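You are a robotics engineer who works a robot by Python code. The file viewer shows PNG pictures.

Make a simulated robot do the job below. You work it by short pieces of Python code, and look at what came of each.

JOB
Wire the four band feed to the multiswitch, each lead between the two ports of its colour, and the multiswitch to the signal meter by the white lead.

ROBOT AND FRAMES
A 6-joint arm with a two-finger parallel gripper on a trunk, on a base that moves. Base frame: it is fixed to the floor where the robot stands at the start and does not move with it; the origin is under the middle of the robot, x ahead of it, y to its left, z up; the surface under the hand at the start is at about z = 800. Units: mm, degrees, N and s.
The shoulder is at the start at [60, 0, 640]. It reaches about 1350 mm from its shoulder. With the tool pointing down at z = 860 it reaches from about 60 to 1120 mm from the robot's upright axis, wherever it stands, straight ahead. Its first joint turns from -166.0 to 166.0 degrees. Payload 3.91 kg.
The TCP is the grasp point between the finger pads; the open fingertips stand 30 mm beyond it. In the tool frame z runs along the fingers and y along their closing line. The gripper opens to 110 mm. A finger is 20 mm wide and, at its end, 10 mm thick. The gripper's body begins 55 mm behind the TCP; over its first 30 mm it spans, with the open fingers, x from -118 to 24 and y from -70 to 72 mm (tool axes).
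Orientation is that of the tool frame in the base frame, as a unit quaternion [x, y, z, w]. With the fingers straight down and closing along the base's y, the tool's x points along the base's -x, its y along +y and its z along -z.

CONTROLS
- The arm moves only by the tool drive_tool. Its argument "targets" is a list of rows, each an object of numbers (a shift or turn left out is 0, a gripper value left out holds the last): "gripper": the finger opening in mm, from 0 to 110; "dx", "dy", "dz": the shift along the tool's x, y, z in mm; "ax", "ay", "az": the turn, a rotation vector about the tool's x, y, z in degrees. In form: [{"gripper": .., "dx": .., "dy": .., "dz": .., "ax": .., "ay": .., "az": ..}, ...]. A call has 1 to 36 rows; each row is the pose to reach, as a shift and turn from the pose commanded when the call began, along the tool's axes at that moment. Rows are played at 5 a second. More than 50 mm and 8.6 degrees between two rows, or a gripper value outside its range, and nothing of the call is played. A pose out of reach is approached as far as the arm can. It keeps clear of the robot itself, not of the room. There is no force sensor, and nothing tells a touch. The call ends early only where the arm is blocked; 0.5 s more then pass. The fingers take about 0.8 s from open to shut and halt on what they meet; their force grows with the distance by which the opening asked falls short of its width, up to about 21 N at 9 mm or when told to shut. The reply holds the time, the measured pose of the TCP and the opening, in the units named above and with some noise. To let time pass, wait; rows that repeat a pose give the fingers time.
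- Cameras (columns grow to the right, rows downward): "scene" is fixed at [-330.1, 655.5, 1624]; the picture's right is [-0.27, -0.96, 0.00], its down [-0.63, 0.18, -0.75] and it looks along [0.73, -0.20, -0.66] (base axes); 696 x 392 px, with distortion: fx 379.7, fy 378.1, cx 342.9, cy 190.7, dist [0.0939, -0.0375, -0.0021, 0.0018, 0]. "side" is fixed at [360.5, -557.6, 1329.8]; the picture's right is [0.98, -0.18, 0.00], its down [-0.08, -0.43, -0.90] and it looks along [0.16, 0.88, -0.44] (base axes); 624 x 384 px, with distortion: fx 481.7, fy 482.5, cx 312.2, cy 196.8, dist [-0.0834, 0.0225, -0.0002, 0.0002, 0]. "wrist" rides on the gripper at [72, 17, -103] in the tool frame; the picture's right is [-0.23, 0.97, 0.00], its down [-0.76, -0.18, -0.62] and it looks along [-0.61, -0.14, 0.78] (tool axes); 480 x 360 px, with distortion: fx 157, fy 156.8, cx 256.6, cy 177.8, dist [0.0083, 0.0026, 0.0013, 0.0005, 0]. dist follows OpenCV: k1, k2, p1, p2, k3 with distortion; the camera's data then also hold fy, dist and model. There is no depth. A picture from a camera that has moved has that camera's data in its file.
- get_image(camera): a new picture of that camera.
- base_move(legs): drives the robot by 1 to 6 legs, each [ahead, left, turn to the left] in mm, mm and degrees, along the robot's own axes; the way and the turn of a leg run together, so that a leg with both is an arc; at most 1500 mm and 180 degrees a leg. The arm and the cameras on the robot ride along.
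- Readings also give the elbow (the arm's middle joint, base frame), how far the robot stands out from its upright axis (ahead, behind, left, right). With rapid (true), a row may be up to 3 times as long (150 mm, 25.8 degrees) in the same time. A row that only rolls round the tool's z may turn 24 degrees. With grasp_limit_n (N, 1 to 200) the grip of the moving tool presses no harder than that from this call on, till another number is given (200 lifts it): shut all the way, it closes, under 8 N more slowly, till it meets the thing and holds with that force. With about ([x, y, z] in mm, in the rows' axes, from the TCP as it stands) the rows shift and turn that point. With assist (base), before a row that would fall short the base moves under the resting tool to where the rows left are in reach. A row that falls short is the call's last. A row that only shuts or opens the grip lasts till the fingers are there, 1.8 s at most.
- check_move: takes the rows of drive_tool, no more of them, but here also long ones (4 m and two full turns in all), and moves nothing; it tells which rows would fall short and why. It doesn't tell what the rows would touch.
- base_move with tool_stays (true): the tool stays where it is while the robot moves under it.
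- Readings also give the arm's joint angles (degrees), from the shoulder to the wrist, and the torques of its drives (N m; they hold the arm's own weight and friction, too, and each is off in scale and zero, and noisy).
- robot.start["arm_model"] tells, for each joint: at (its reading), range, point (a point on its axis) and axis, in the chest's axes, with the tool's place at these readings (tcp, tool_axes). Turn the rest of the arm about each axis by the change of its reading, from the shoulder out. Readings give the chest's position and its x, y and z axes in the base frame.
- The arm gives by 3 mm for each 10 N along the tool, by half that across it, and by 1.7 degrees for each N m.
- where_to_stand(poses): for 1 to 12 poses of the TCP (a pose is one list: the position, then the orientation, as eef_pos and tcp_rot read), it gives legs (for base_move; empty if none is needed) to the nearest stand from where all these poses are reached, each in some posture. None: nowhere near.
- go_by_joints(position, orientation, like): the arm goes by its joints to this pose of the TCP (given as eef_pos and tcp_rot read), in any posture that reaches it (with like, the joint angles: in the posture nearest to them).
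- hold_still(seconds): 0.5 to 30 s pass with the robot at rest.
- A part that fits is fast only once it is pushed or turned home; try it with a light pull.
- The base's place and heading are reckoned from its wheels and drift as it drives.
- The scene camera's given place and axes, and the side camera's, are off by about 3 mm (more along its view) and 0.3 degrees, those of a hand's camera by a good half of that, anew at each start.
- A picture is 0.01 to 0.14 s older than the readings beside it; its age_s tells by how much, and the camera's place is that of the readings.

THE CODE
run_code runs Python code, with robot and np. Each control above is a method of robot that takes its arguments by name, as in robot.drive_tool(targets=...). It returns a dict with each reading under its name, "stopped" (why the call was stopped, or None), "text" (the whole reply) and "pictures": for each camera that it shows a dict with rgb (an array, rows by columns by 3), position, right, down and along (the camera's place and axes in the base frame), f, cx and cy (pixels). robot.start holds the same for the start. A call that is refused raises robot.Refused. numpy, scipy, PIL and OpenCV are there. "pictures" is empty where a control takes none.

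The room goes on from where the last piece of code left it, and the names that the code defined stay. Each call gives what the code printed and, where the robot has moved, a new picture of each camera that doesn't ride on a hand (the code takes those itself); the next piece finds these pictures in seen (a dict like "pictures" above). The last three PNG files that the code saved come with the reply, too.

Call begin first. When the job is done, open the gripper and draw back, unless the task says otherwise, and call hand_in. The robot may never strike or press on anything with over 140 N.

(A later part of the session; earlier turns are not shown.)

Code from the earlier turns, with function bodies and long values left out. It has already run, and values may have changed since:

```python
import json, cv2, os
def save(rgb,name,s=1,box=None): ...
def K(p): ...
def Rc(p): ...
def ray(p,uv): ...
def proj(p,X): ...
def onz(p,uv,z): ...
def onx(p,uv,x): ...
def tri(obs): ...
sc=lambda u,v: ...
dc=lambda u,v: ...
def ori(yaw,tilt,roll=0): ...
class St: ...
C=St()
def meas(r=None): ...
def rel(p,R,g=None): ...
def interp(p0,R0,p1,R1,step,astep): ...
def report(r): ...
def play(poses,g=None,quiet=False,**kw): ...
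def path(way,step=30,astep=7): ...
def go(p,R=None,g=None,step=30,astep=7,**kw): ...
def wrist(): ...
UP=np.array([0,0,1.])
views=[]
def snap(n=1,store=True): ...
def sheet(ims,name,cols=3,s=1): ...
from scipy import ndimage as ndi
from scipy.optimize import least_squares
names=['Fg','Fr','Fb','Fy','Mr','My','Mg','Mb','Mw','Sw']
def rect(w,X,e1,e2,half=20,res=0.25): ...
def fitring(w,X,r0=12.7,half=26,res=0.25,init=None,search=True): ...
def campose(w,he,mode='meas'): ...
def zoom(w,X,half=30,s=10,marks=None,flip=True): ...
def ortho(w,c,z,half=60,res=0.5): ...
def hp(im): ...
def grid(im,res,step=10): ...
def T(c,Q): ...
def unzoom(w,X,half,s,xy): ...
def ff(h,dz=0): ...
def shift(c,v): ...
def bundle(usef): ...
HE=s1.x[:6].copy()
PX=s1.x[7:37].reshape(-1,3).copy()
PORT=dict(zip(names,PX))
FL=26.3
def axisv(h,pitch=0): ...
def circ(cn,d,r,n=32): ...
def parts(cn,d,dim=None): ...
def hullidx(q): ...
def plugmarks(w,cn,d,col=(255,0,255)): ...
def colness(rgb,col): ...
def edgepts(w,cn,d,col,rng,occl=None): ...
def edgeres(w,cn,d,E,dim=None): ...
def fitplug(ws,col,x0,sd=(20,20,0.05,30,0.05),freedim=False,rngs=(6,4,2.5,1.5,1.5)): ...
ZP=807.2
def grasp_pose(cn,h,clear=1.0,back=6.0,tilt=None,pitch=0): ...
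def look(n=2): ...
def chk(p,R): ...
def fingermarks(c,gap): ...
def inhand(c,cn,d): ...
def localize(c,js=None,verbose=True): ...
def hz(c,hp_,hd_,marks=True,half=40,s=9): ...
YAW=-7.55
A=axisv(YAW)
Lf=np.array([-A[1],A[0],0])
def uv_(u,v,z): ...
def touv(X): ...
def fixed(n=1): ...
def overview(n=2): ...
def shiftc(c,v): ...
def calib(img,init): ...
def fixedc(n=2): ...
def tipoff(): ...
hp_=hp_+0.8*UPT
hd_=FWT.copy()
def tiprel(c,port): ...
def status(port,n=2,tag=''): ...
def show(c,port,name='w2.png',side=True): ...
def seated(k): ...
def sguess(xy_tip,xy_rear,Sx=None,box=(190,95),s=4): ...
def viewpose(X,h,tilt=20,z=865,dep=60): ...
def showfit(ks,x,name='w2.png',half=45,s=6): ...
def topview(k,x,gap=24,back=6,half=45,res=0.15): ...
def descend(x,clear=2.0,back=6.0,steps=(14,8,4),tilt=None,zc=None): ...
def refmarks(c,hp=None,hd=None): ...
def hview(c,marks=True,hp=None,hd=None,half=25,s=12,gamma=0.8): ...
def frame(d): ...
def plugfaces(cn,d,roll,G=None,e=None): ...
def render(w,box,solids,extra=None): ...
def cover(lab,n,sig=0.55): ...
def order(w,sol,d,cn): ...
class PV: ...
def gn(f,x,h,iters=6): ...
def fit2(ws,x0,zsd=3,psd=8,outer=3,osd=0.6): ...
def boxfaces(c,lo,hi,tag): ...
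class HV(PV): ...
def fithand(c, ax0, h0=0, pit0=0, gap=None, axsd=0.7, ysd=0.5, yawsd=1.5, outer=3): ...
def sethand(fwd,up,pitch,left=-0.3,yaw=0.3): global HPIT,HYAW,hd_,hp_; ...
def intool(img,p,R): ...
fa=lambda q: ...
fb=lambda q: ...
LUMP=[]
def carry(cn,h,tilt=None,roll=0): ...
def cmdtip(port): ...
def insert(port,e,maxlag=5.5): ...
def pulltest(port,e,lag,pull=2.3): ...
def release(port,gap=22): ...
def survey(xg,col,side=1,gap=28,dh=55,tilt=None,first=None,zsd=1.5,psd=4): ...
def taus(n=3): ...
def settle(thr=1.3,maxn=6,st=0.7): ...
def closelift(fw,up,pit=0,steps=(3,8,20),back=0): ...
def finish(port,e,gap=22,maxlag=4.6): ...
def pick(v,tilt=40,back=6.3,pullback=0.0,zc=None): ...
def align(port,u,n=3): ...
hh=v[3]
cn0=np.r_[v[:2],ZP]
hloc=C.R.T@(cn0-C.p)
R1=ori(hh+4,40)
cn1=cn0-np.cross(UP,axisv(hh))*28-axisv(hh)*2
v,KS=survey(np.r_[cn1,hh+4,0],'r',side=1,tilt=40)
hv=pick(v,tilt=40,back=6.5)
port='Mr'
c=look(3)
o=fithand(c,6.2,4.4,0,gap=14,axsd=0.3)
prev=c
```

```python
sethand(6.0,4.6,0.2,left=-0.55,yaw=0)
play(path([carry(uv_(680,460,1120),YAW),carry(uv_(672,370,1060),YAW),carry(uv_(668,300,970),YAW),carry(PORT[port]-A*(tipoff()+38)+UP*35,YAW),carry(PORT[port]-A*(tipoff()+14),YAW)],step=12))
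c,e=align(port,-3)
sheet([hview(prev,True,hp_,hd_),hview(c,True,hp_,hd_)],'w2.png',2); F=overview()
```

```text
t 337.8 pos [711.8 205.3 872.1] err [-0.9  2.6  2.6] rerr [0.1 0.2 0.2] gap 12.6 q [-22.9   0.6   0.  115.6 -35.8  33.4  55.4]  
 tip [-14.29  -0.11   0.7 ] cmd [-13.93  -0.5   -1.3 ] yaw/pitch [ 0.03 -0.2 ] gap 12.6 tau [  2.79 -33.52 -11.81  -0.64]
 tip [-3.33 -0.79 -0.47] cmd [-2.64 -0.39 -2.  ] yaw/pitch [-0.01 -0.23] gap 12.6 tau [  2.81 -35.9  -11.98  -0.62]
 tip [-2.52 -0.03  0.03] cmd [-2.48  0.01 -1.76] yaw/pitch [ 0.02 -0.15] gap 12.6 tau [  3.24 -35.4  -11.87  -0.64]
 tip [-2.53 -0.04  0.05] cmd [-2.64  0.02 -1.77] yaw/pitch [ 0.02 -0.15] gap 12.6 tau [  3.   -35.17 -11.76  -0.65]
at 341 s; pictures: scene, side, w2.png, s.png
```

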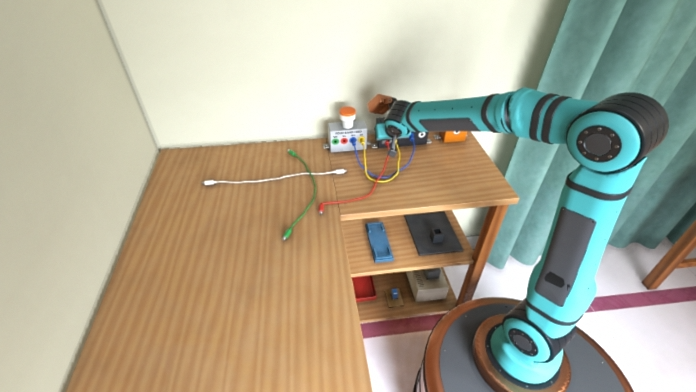

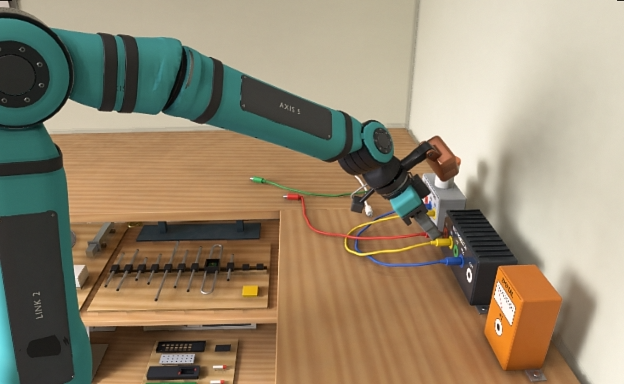

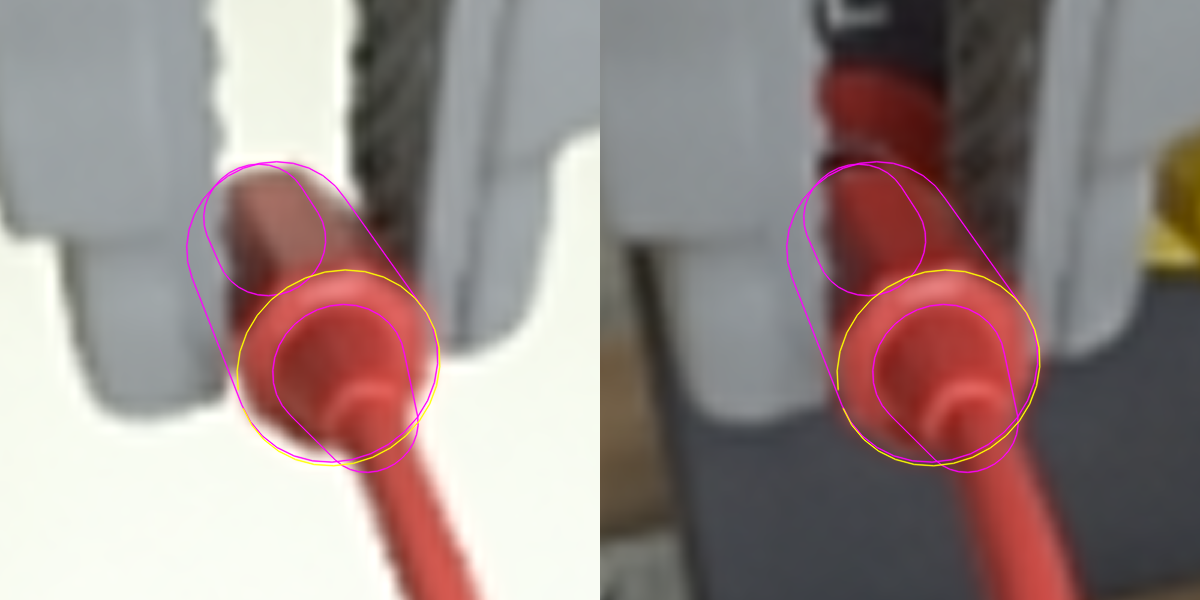

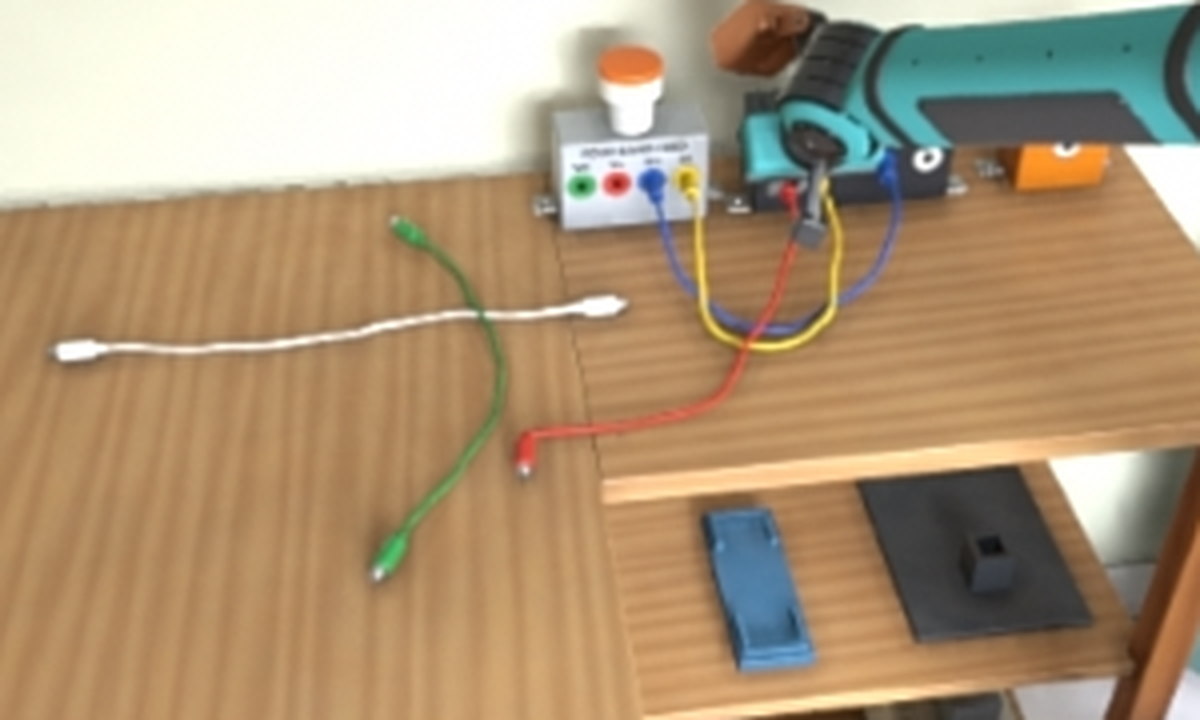

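```python
ok=finish(port,e,gap=21)
```

```text
tip [-0.86 -0.43 -0.46] cmd [ 0.36  0.02 -1.77] yaw/pitch [ 0.03 -0.15] gap 12.6 tau [  2.64 -35.45 -11.9   -0.65]
 tip [ 2.29  0.19 -0.41] cmd [ 3.36  0.02 -1.77] yaw/pitch [-0.01 -0.49] gap 12.6 tau [  3.99 -37.42 -13.33  -0.94]
 tip [ 3.76  0.36 -0.21] cmd [ 6.36  0.02 -1.77] yaw/pitch [ 0.14 -0.68] gap 12.6 tau [  5.31 -38.34 -14.9   -1.49]
 tip [ 5.9  -0.06 -0.45] cmd [ 9.36  0.02 -1.77] yaw/pitch [ 0.16 -0.9 ] gap 12.6 tau [  7.44 -37.22 -16.22  -1.72]
 tip [ 8.53  0.01 -0.47] cmd [11.36  0.02 -1.77] yaw/pitch [ 0.  -0.8] gap 12.6 tau [  5.34 -38.16 -15.84  -1.68]
 tip [ 9.9  -0.01 -0.41] cmd [13.36  0.02 -1.77] yaw/pitch [-0.02 -0.78] gap 12.6 tau [  5.36 -36.75 -16.8   -1.95]
 tip [ 9.95 -0.   -0.42] cmd [15.36  0.02 -1.77] yaw/pitch [-0.04 -0.84] gap 12.6 tau [  6.77 -33.33 -16.99  -2.42]
depth 9.95 lag 5.51
neutral tip [ 9.98 -0.01 -0.39] cmd [ 9.85  0.02 -1.77] yaw/pitch [ 0.04 -0.35] gap 12.6 tau [  2.84 -39.32 -12.77  -0.85]
pull    tip [ 9.97 -0.06 -0.38] cmd [ 7.55  0.02 -1.77] yaw/pitch [0.15 0.05] gap 12.6 tau [  2.15 -41.28 -10.13   0.15]
press   tip [ 9.96 -0.01 -0.43] cmd [12.85  0.02 -1.77] yaw/pitch [ 0.06 -0.68] gap 12.6 tau [  5.87 -36.77 -15.14  -1.44]
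rest    tip [ 9.72  0.1  -0.36] cmd [10.35  0.02 -1.77] yaw/pitch [ 0.1  -0.32] gap 12.6 tau [  3.57 -39.02 -12.56  -0.77]
moved under pull 0.0
loc ['Fr', 'Mg', 'Mb', 'Mw'] [-1.15 -0.52  0.3   0.    0.01 -0.1 ] rms 0.38 tcp-cmd [-0.64 -0.17  1.81]
at 357 s; pictures: scene, side, w2.png, s.png
```

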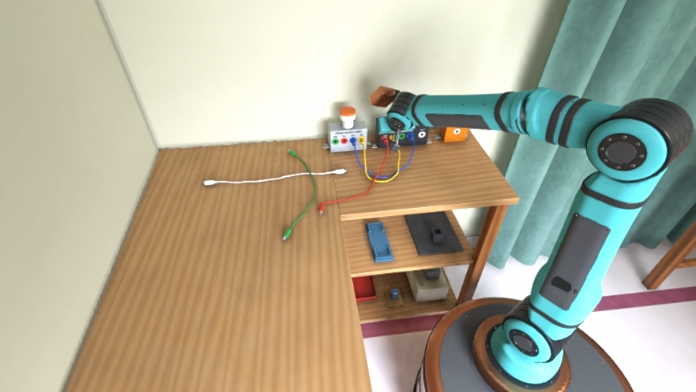

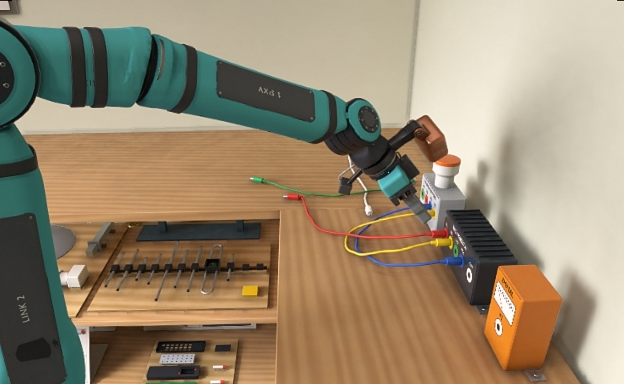

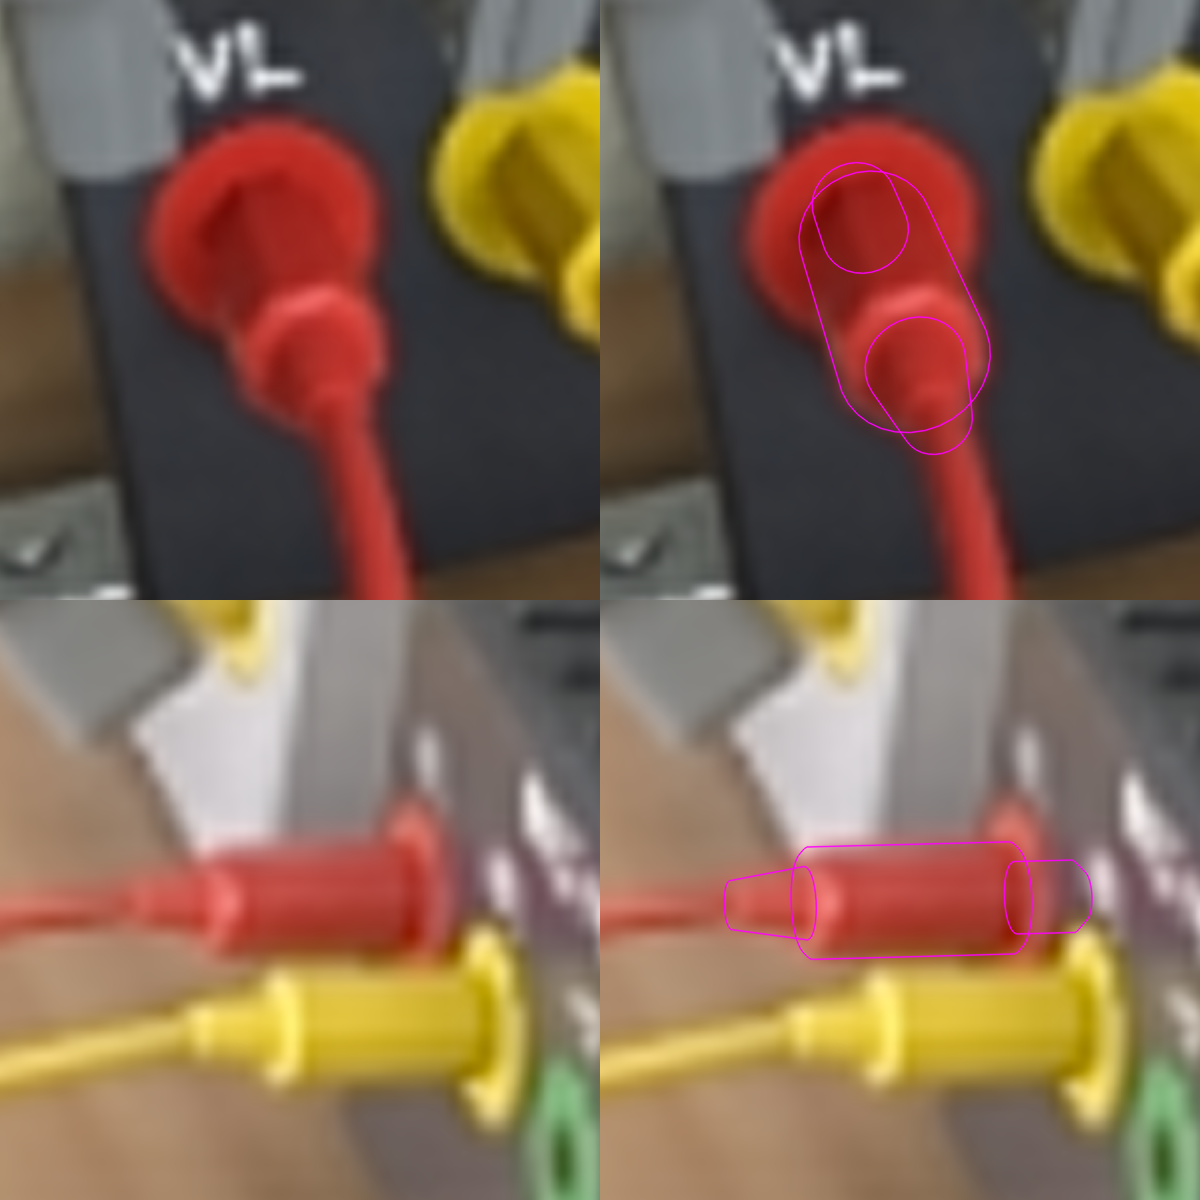

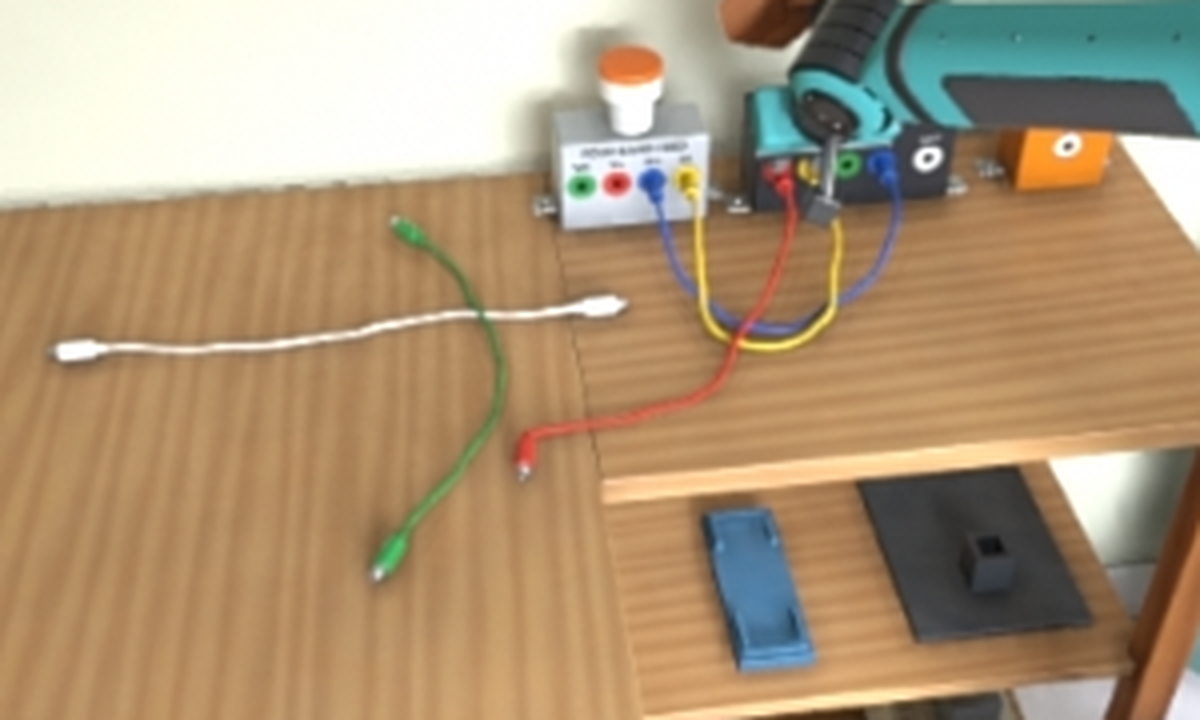

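```python
xg=sguess((523,479),(527,435)); print(xg,touv(xg[:3]))
gp,gR=grasp_pose(xg[:3],xg[3],clear=3,tilt=40)
print(robot.check_move(targets=[rel(C.p-A*80+UP*40,ori(YAW,30)),rel(gp+UP*100,ori(60,20)),rel(gp+UP*60,ori(120,20)),rel(gp+UP*30,gR),rel(gp,gR),rel(gp+UP*60,gR)])['text'])
v,KS=survey(xg,'r',side=-1,first=[(C.p-A*80+UP*40,ori(YAW,30)),(gp+UP*130,ori(60,20))],tilt=40)
save(topview(KS[1],v,28,6,half=60,res=0.2),'w3.png')
```

```text
[499.5 496.1 807.2 163.4   0. ] [430.  557.4 807.2]
every row is in reach
t 362.1 pos [510.2 518.2 874. ] err [-0.7 -0.7  2. ] rerr [-0.  0.  0.] gap 27.8 q [-43.8   7.5   0.  103.3  20.5  61.7 -73.2]  
plug [503.2  496.4  806.41 165.49   2.06  28.2    7.35] n [82, 76] rms 0.385
t 366.7 pos [517.7 492.1 862.2] err [-0.3 -0.5  4.4] rerr [ 0.4 -0.2 -0.2] gap 27.8 q [ -38.1   16.9    0.    96.1   30.9   92.9 -133.1]  
fit2 [501.78 497.   806.17 164.51  -1.25   1.73] sd [0.4  0.37 0.43 0.2  0.36 0.76] offs [ 0.73  0.06 -0.42 -0.29 -0.55 -0.12 -0.44  0.49  0.51] cost 247.0
at 367 s; pictures: scene, side, w2.png, w.png, w3.png
```

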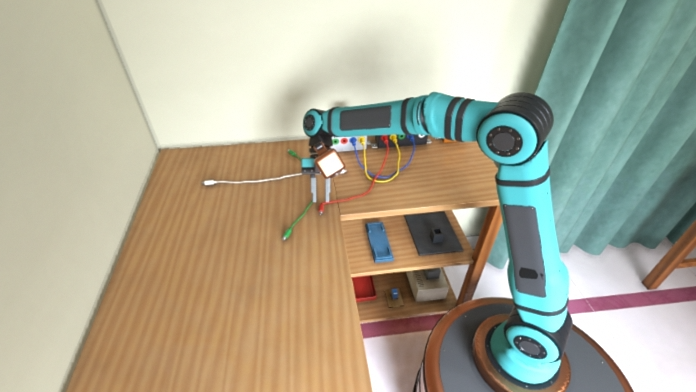

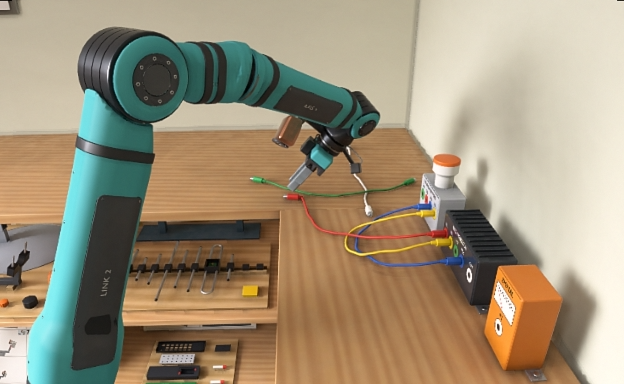

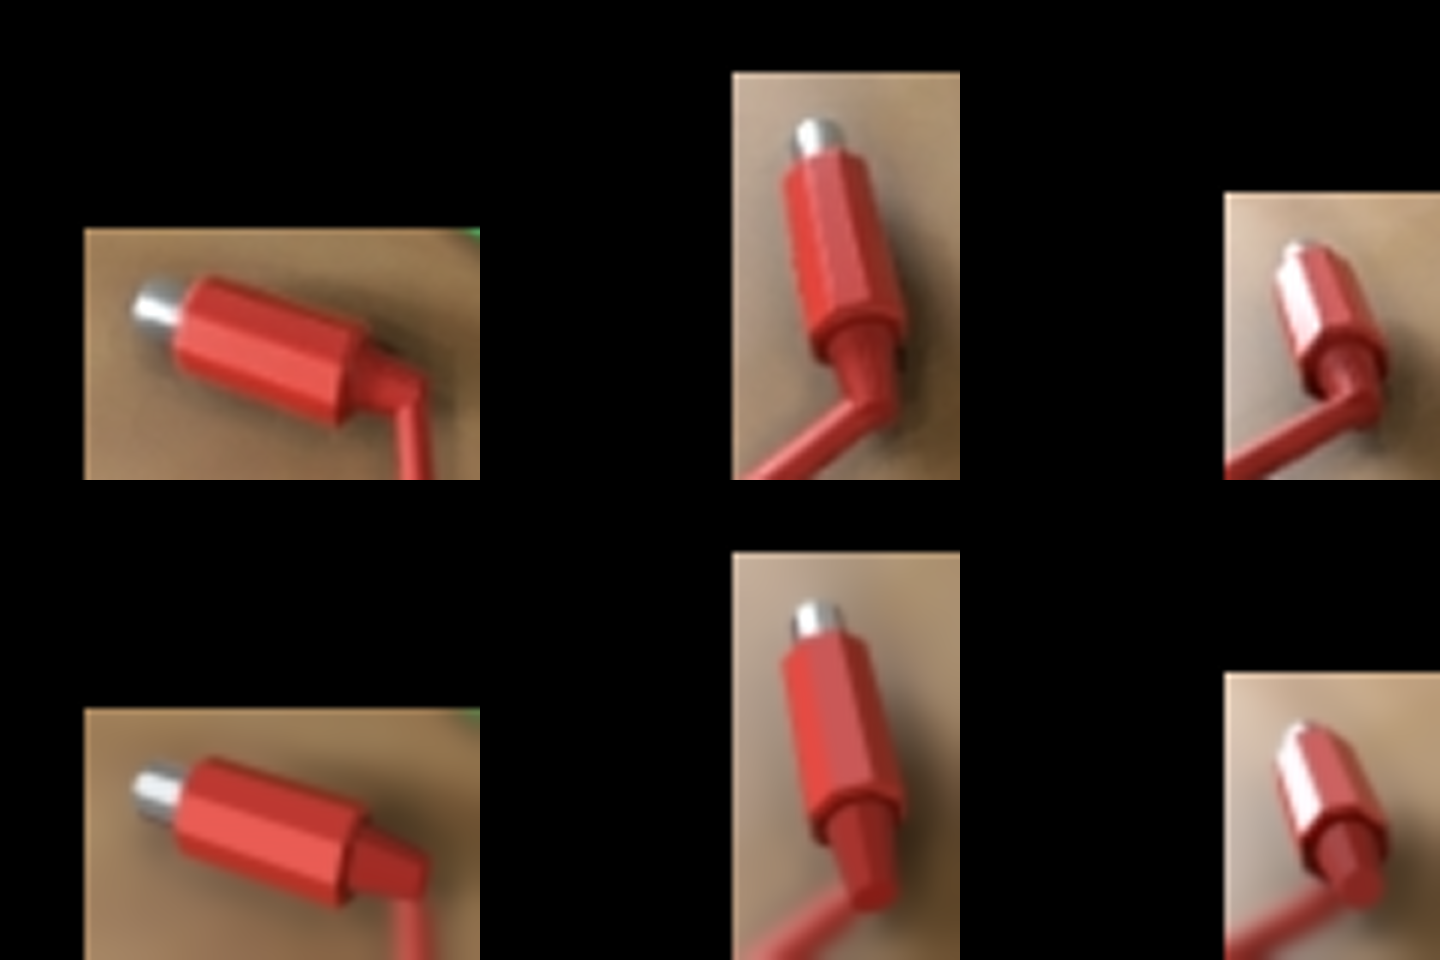

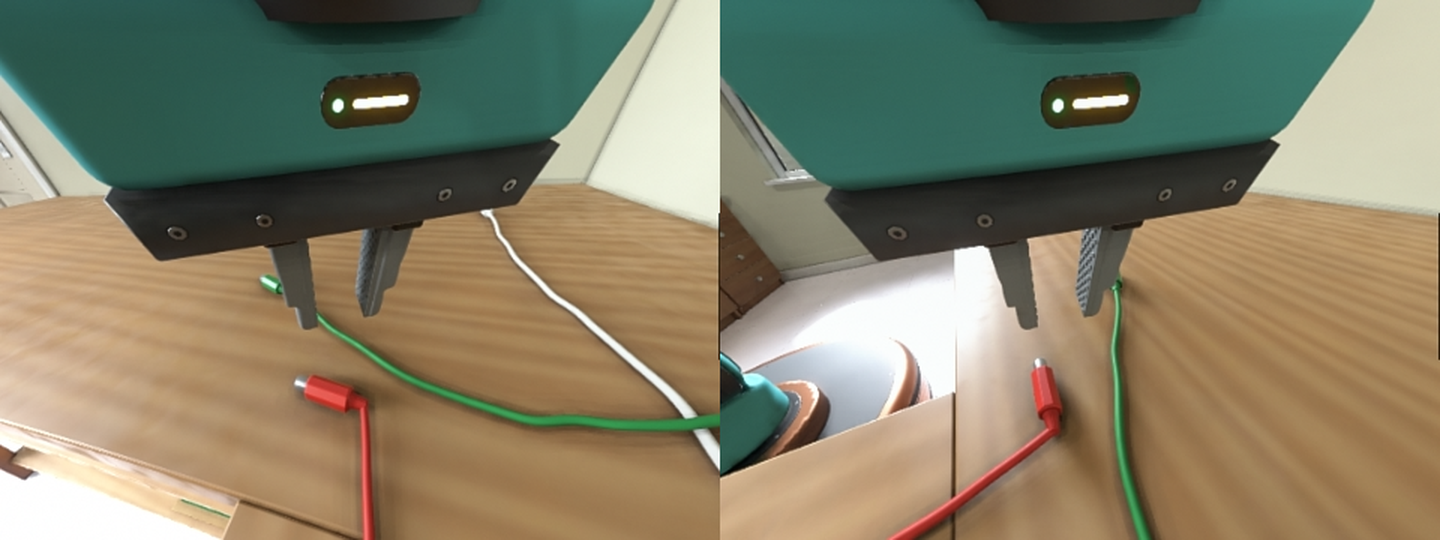

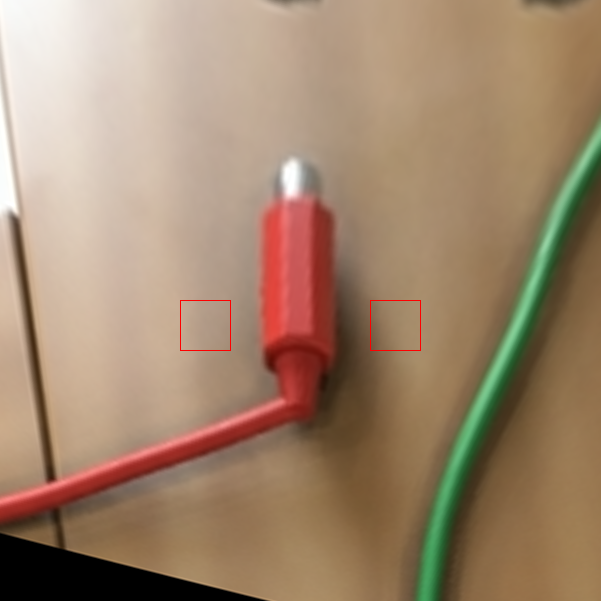

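```python
hv=pick(v,tilt=42,back=6.6,pullback=0.3); print(hv)
```

```text
12 cam [ 1.3 -0.8  1.7] tcp [ 0.8 -0.5  0.7] tau [  2.7 -55.  -10.5   0.5]
5 cam [ 0.8 -0.3  2.3] tcp [-0.1  0.7  1.1] tau [  3.  -55.3 -10.5   0.5]
0 cam [0.4 0.5 2.5] tcp [-0.2 -0.5  2.8] tau [  2.7 -55.3 -10.6   0.5]
corner [508.1 495.3 804.6] inhand [ 3.4  0.1 28.7]
  down 0 [-0.  0.]
  down 1 [-0.2 -0. ]
  down 2 [-0.1  0.1]
  down 3 [-0.1  0. ]
  down 4 [2.4 0.3]
hand fwd,left,up,yaw,pitch,roll [ 6.51  0.14  4.73  0.18 -2.33  1.98] sd [0.28 0.11 0.15 0.43 0.5  1.22] tip up 3.78 cost 29.0
touch True fwd 6.53
t 380.6 pos [518.2 493.6 828.7] err [0.8 0.8 3.2] rerr [ 0.1  0.2 -0. ] gap 12.8 q [ -37.7   18.6    0.    98.    32.6   91.6 -134.3]  
hand fwd,left,up,yaw,pitch,roll [ 6.49 -0.25  5.36 -1.56 -3.77  1.17] sd [0.3  0.17 0.19 0.65 0.65 2.12] tip up 3.83 cost 77.0
gap 12.8
hand fwd,left,up,yaw,pitch,roll [ 6.53  0.34  6.09 -3.16 -5.79  7.04] sd [0.29 0.17 0.19 0.6  0.69 1.82] tip up 3.74 cost 62.0
gap 12.8
hand fwd,left,up,yaw,pitch,roll [ 6.46  0.24  6.   -3.56 -6.54  6.91] sd [0.29 0.17 0.17 0.68 0.66 1.95] tip up 3.35 cost 57.0
gap 12.8
hand fwd,left,up,yaw,pitch,roll [ 6.51  0.07  5.96 -3.13 -6.57  3.62] sd [0.29 0.18 0.18 0.74 0.67 1.93] tip up 3.29 cost 62.0
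[ 6.5  0.2  6.  -3.3 -6.3  5.9]
at 387 s; pictures: scene, side, w2.png
```

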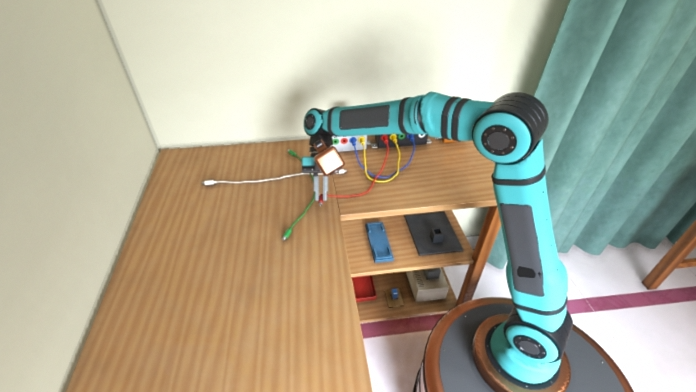

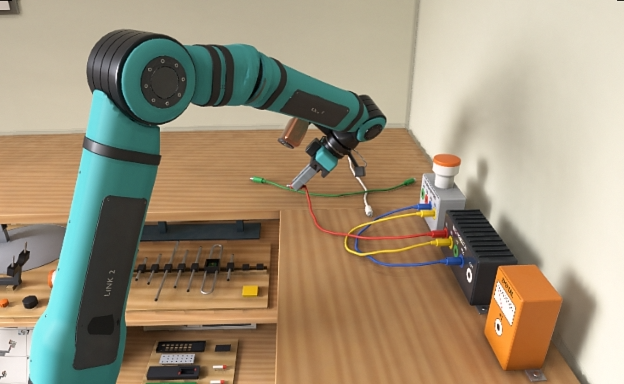

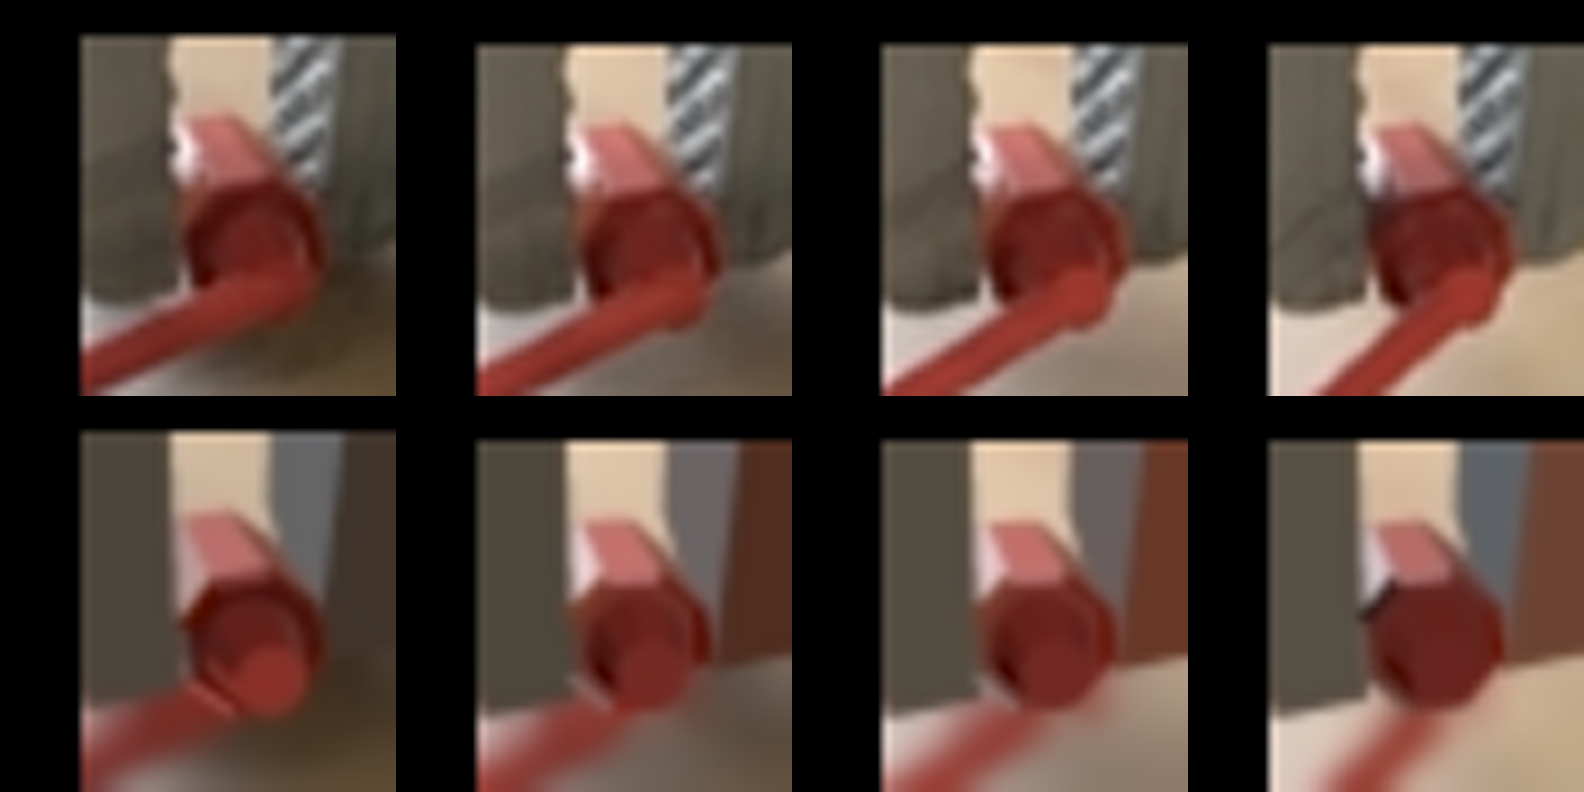

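```python
sethand(6.4,5.0,-2.2,left=-0.55,yaw=0)
port='Fr'
play(path([carry(uv_(450,555,870),YAW+150),carry(uv_(480,545,900),YAW+110),carry(uv_(555,510,930),YAW+65),carry(uv_(620,460,925),YAW+25),carry(uv_(655,440,905),YAW)],step=12,astep=4))
c=look(3); o1=fithand(c,6.4,4.7,-2,gap=14,axsd=0.3); prev=c
go(*carry(uv_(660,443,880),YAW),step=10); c=look(3); o2=fithand(c,6.4,4.7,-2,gap=14,axsd=0.3)
sheet(o1[3]+o2[3],'w2.png',4); save(c['rgb'][::-1,::-1],'w.png',2); F=overview()
```

```text
t 397.0 pos [690.7 352.5 927.2] err [-0.2  0.2  2.5] rerr [ 0.1 -0.1 -0. ] gap 12.8 q [-36.9   3.7   0.  106.7 -42.   44.7  68.7]  
hand fwd,left,up,yaw,pitch,roll [ 6.15 -0.1   4.74  0.52 -0.46  0.79] sd [0.27 0.11 0.14 0.46 0.4  1.18] tip up 4.55 cost 132.0
t 398.5 pos [695.9 354.7 902. ] err [-0.3  0.1  2.3] rerr [-0.  -0.1 -0.1] gap 12.8 q [-36.9   4.9   0.  108.  -43.8  42.9  71.1]  
hand fwd,left,up,yaw,pitch,roll [ 6.38 -0.28  4.62  0.67 -2.01  2.78] sd [0.29 0.13 0.15 0.5  0.45 1.49] tip up 3.8 cost 73.0
at 399 s; pictures: scene, side, w2.png, w.png, s.png
```

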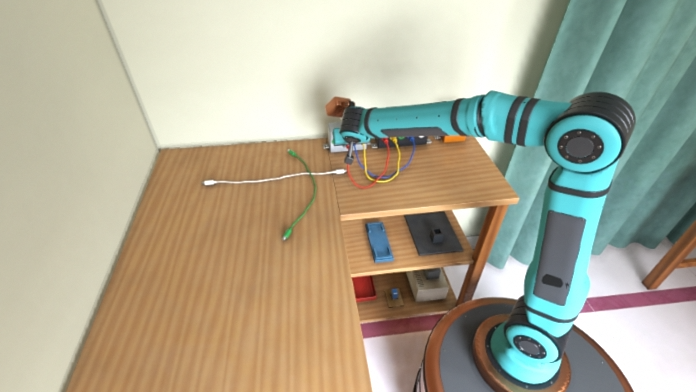

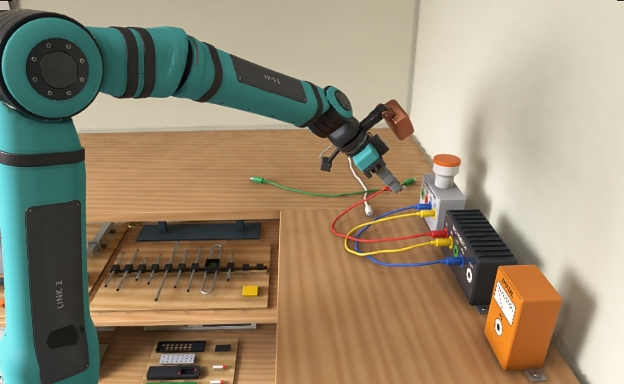

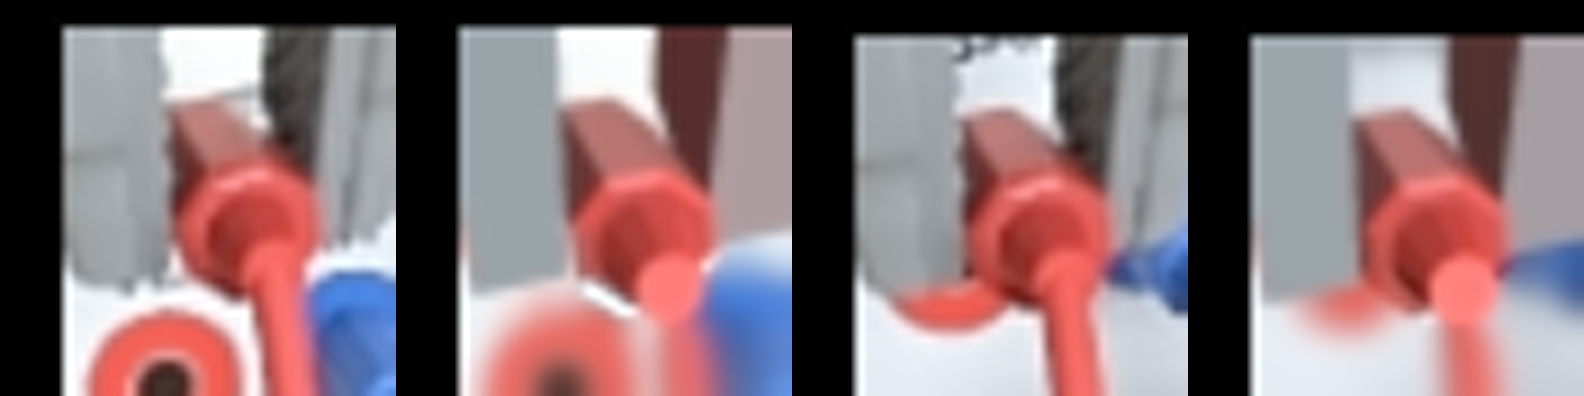

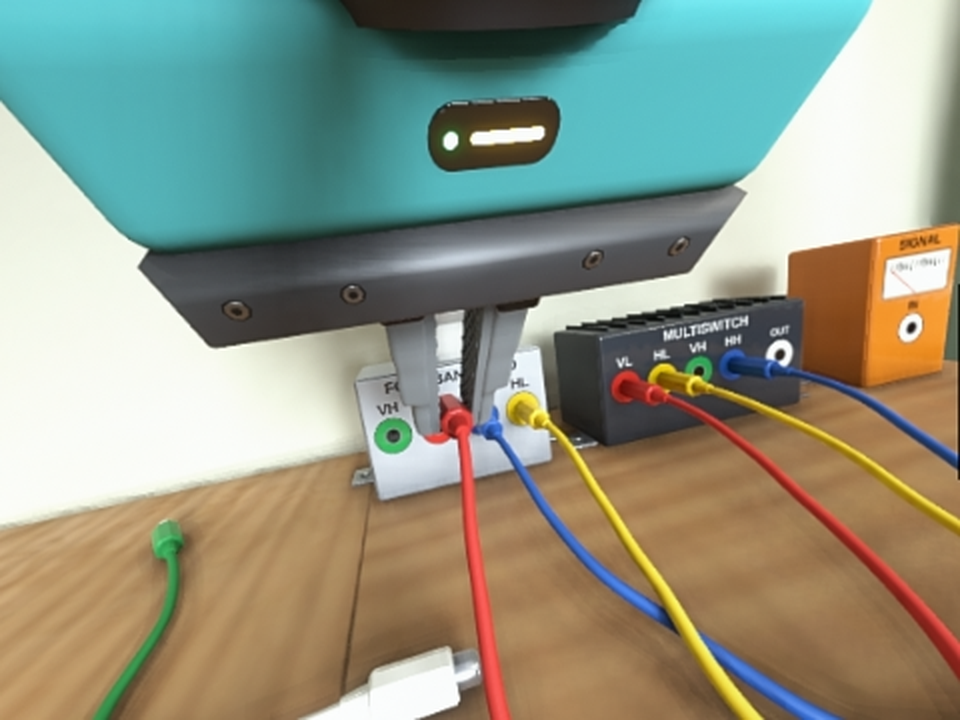

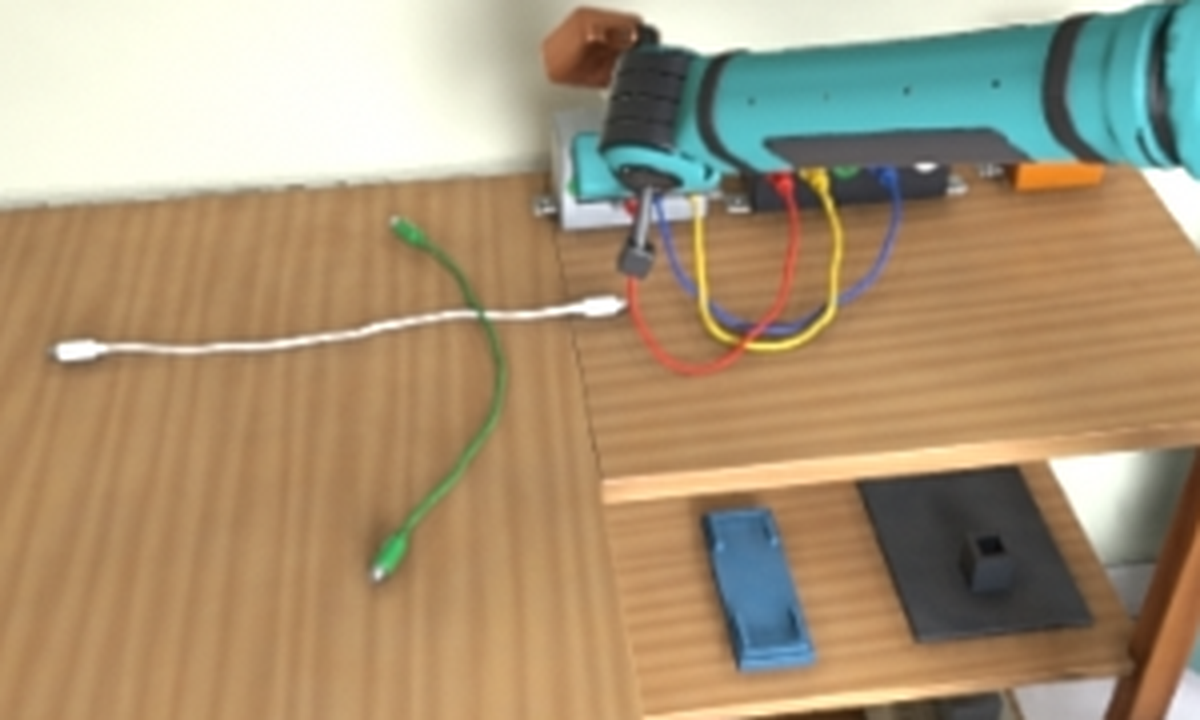

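```python
sethand(6.2,5.0,-2.0,left=-0.5,yaw=0.1)
go(*carry(PORT[port]-A*(tipoff()+14),YAW),step=8,astep=3)
c=localize(look(2))
c,e=align(port,-3)
print([touv(T(c,X_)[0]+A*13) for X_ in LUMP])
show(c,port); localize(look(2));None
```

```text
t 400.7 pos [730.3 350.9 870.4] err [-0.8  0.2  2. ] rerr [-0.1 -0.2 -0.1] gap 12.8 q [-34.7   8.4   0.  107.2 -45.1  39.7  71.7]  
loc ['Mr'] [-0.53 -0.19 -0.91  0.04  0.04 -0.03] rms 0.4 tcp-cmd [-0.88  0.59  1.39]
 tip [-14.66  -0.12   0.12] cmd [-13.93  -0.5   -1.3 ] yaw/pitch [0.02 0.13] gap 12.8 tau [  2.88 -44.64 -11.8   -0.39]
 tip [-2.44 -0.77  1.31] cmd [-2.27 -0.38 -1.42] yaw/pitch [-0.1   0.15] gap 12.8 tau [  2.86 -45.27 -11.95  -0.46]
 tip [-2.61  0.02  0.04] cmd [-2.55  0.01 -2.08] yaw/pitch [0.03 0.22] gap 12.8 tau [  3.07 -45.51 -11.54  -0.34]
 tip [-2.61 -0.01 -0.03] cmd [-2.68  0.   -2.09] yaw/pitch [0.02 0.22] gap 12.8 tau [  2.92 -45.87 -11.7   -0.45]
[array([726.7, 458.1, 955. ]), array([754.9, 465. , 971.1]), array([ 731.5,  434. , 1014.5]), array([710.8, 444.4, 996.9])]
loc ['Mr'] [ 0.2   0.27 -0.46  0.02  0.01  0.02] rms 0.19 tcp-cmd [-0.02 -0.03  1.91]
at 406 s; pictures: scene, side, w2.png
```

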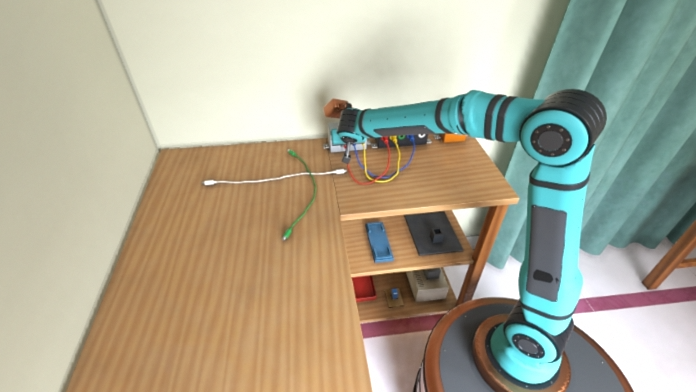

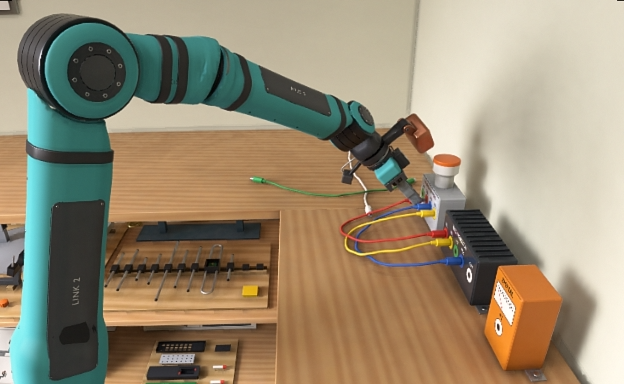

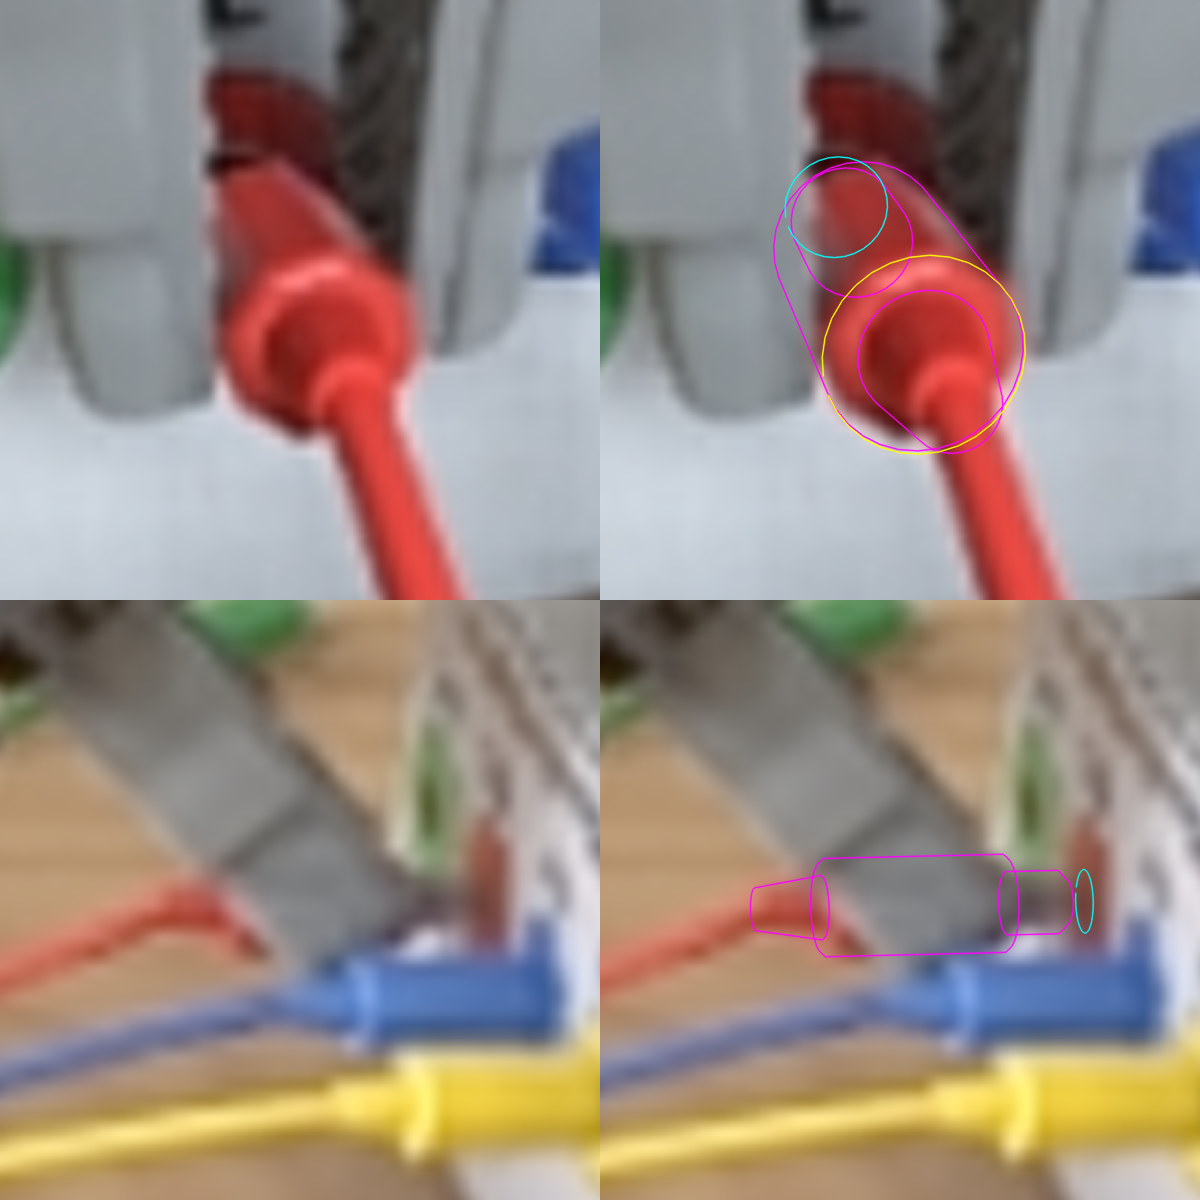

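```python
PLUGGED={'Mb','Fb','My','Fy','Mr'}
def occmask(c,held=True):
    S=2; m=np.zeros((360*S,480*S),np.uint8)
    def fill(P):
        q=proj(c,P); cv2.fillConvexPoly(m,np.round(cv2.convexHull(((q+.5)*S-.5).astype(np.float32))).astype(np.int32),1)
    g=max(c['gap'],13)/2
    for sg in (1,-1):
        for (z0,z1,th) in [(0,FL+1,10),(-50,3,16)]:
            fill(T(c,[[a,sg*b,z] for a in (-10.5,10.5) for b in (g-.5,g+th) for z in (z0,z1)]))
    fill(T(c,[[a,b,z] for a in (-22,22) for b in (-68,68) for z in (-50,-70)]))
    for k in PLUGGED:
        b,t,r=parts(seated(k),A); fill(b); fill(r)
    if held and c['gap']<15:
        for P in parts(T(c,hp_)[0],c['Rt']@hd_): fill(P)
    return cv2.dilate(m,np.ones((7,7),np.uint8)),S
def localize(c,js=None,verbose=True):
    c0=c; v=np.zeros(6); th=np.radians(np.arange(0,360,6)); E=np.outer(np.cos(th),Lf)+np.outer(np.sin(th),UP)
    img=np.asarray(c['rgb'],np.float32)
    for it,rng in enumerate((2.6,1.6,1.2)):
        cc=shift(c0,v); m,S=occmask(cc); P3=[];Q=[];N=[];Wt=[];ID=[]
        for j in range(10):
            if (Rc(cc)@(PX[j]-cc['position']))[2]<40: continue
            P=PX[j]+12.6*E; q=proj(cc,P); tg=np.roll(q,-1,0)-np.roll(q,1,0); ln=np.linalg.norm(tg,axis=1); n=np.c_[tg[:,1],-tg[:,0]]/ln[:,None]
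            rpx=np.linalg.norm(q-q.mean(0),axis=1).min()
            if rpx<5: continue
            ok=(q[:,0]>5)&(q[:,0]<474)&(q[:,1]>5)&(q[:,1]<354)
            ix=np.clip(np.round((q+.5)*S-.5).astype(int),0,[480*S-1,360*S-1]); ok&=m[ix[:,1],ix[:,0]]==0
            if ok.sum()<8: continue
            tt=np.arange(-rng-1.5,rng+1.51,0.1); xs=q[:,:1]+n[:,:1]*tt; ys=q[:,1:]+n[:,1:]*tt
            pr=cv2.remap(img,xs.astype(np.float32),ys.astype(np.float32),cv2.INTER_CUBIC)
            gr=np.linalg.norm(ndi.gaussian_filter1d(pr,4,axis=1,order=1),axis=2)[:,15:-15]; k=gr.argmax(1); ok&=(k>0)&(k<gr.shape[1]-1)&(gr.max(1)>1.0)
            P3.append(P[ok]);Q.append((q+n*tt[15+k][:,None])[ok]);N.append(n[ok]);Wt.append(np.sqrt(np.minimum(ln[ok]/2/4,1)));ID+=[j]*ok.sum()
        if not P3:
            if verbose: print('no ports')
            return c0
        P3,Q,N,Wt=map(np.concatenate,(P3,Q,N,Wt)); ID=np.array(ID); u,inv=np.unique(ID,return_inverse=True)
        sg=np.sign(((Q-proj(cc,PX[ID]))*N).sum(1))
        def f(x):
            r=(((proj(shift(c0,x[:6]),P3)-Q)*N).sum(1)+sg*x[6:][inv])/0.3; k_=(3,1.5,1.2)[it]
            return np.r_[np.sign(r)*k_*np.sqrt(np.log1p((r/k_)**2))*Wt,x[:6]/[.7,.7,.7,.08,.08,.08],x[6:]/0.2]
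        s=least_squares(f,np.r_[v,np.zeros(len(u))]); v=s.x[:6]
    c2=shift(c0,v)
    if verbose:
        with np.printoptions(precision=2): print('loc',{names[j]:int((ID==j).sum()) for j in u},v,'rms',np.sqrt((s.fun[:len(ID)]**2).mean()).round(2),'tcp-cmd',c2['tcp']-c2['cp'])
    return c2
for w in views[-4:]:
    c=localize(campose(w,HE)); print(tiprel(c,port))
rings=[(circ(PX[j],A,12.6),(0,255,255),1) for j in range(10)]
save(zoom(c,PORT['Fb'],70,7,rings),'w.png')
```

```text
loc {'Fg': 46, 'Fy': 41, 'Mr': 43, 'My': 20, 'Mg': 25, 'Mb': 29, 'Mw': 26} [-0.18 -0.84 -0.19 -0.09  0.02  0.02] rms 0.27 tcp-cmd [-0.12 -0.83  2.25]
[-2.2 -1.2  0.9]
loc {'Fg': 44, 'Fy': 41, 'Mr': 42, 'My': 20, 'Mg': 25, 'Mb': 30, 'Mw': 26} [ 0.54 -0.25 -0.68  0.03  0.01  0.  ] rms 0.27 tcp-cmd [ 0.19 -0.56  1.79]
[-2.2 -0.5 -0.1]
loc {'Fg': 44, 'Fy': 41, 'Mr': 43, 'My': 20, 'Mg': 25, 'Mb': 30, 'Mw': 26} [ 0.51 -0.3  -0.62  0.04  0.01  0.01] rms 0.25 tcp-cmd [ 0.29 -0.62  1.75]
[-2.2 -0.6 -0.2]
loc {'Fg': 44, 'Fy': 41, 'Mr': 43, 'My': 20, 'Mg': 25, 'Mb': 30, 'Mw': 26} [ 0.52 -0.29 -0.62  0.04  0.01  0.01] rms 0.26 tcp-cmd [ 0.3  -0.61  1.75]
[-2.2 -0.6 -0.2]
at 406 s; pictures: w.png
```

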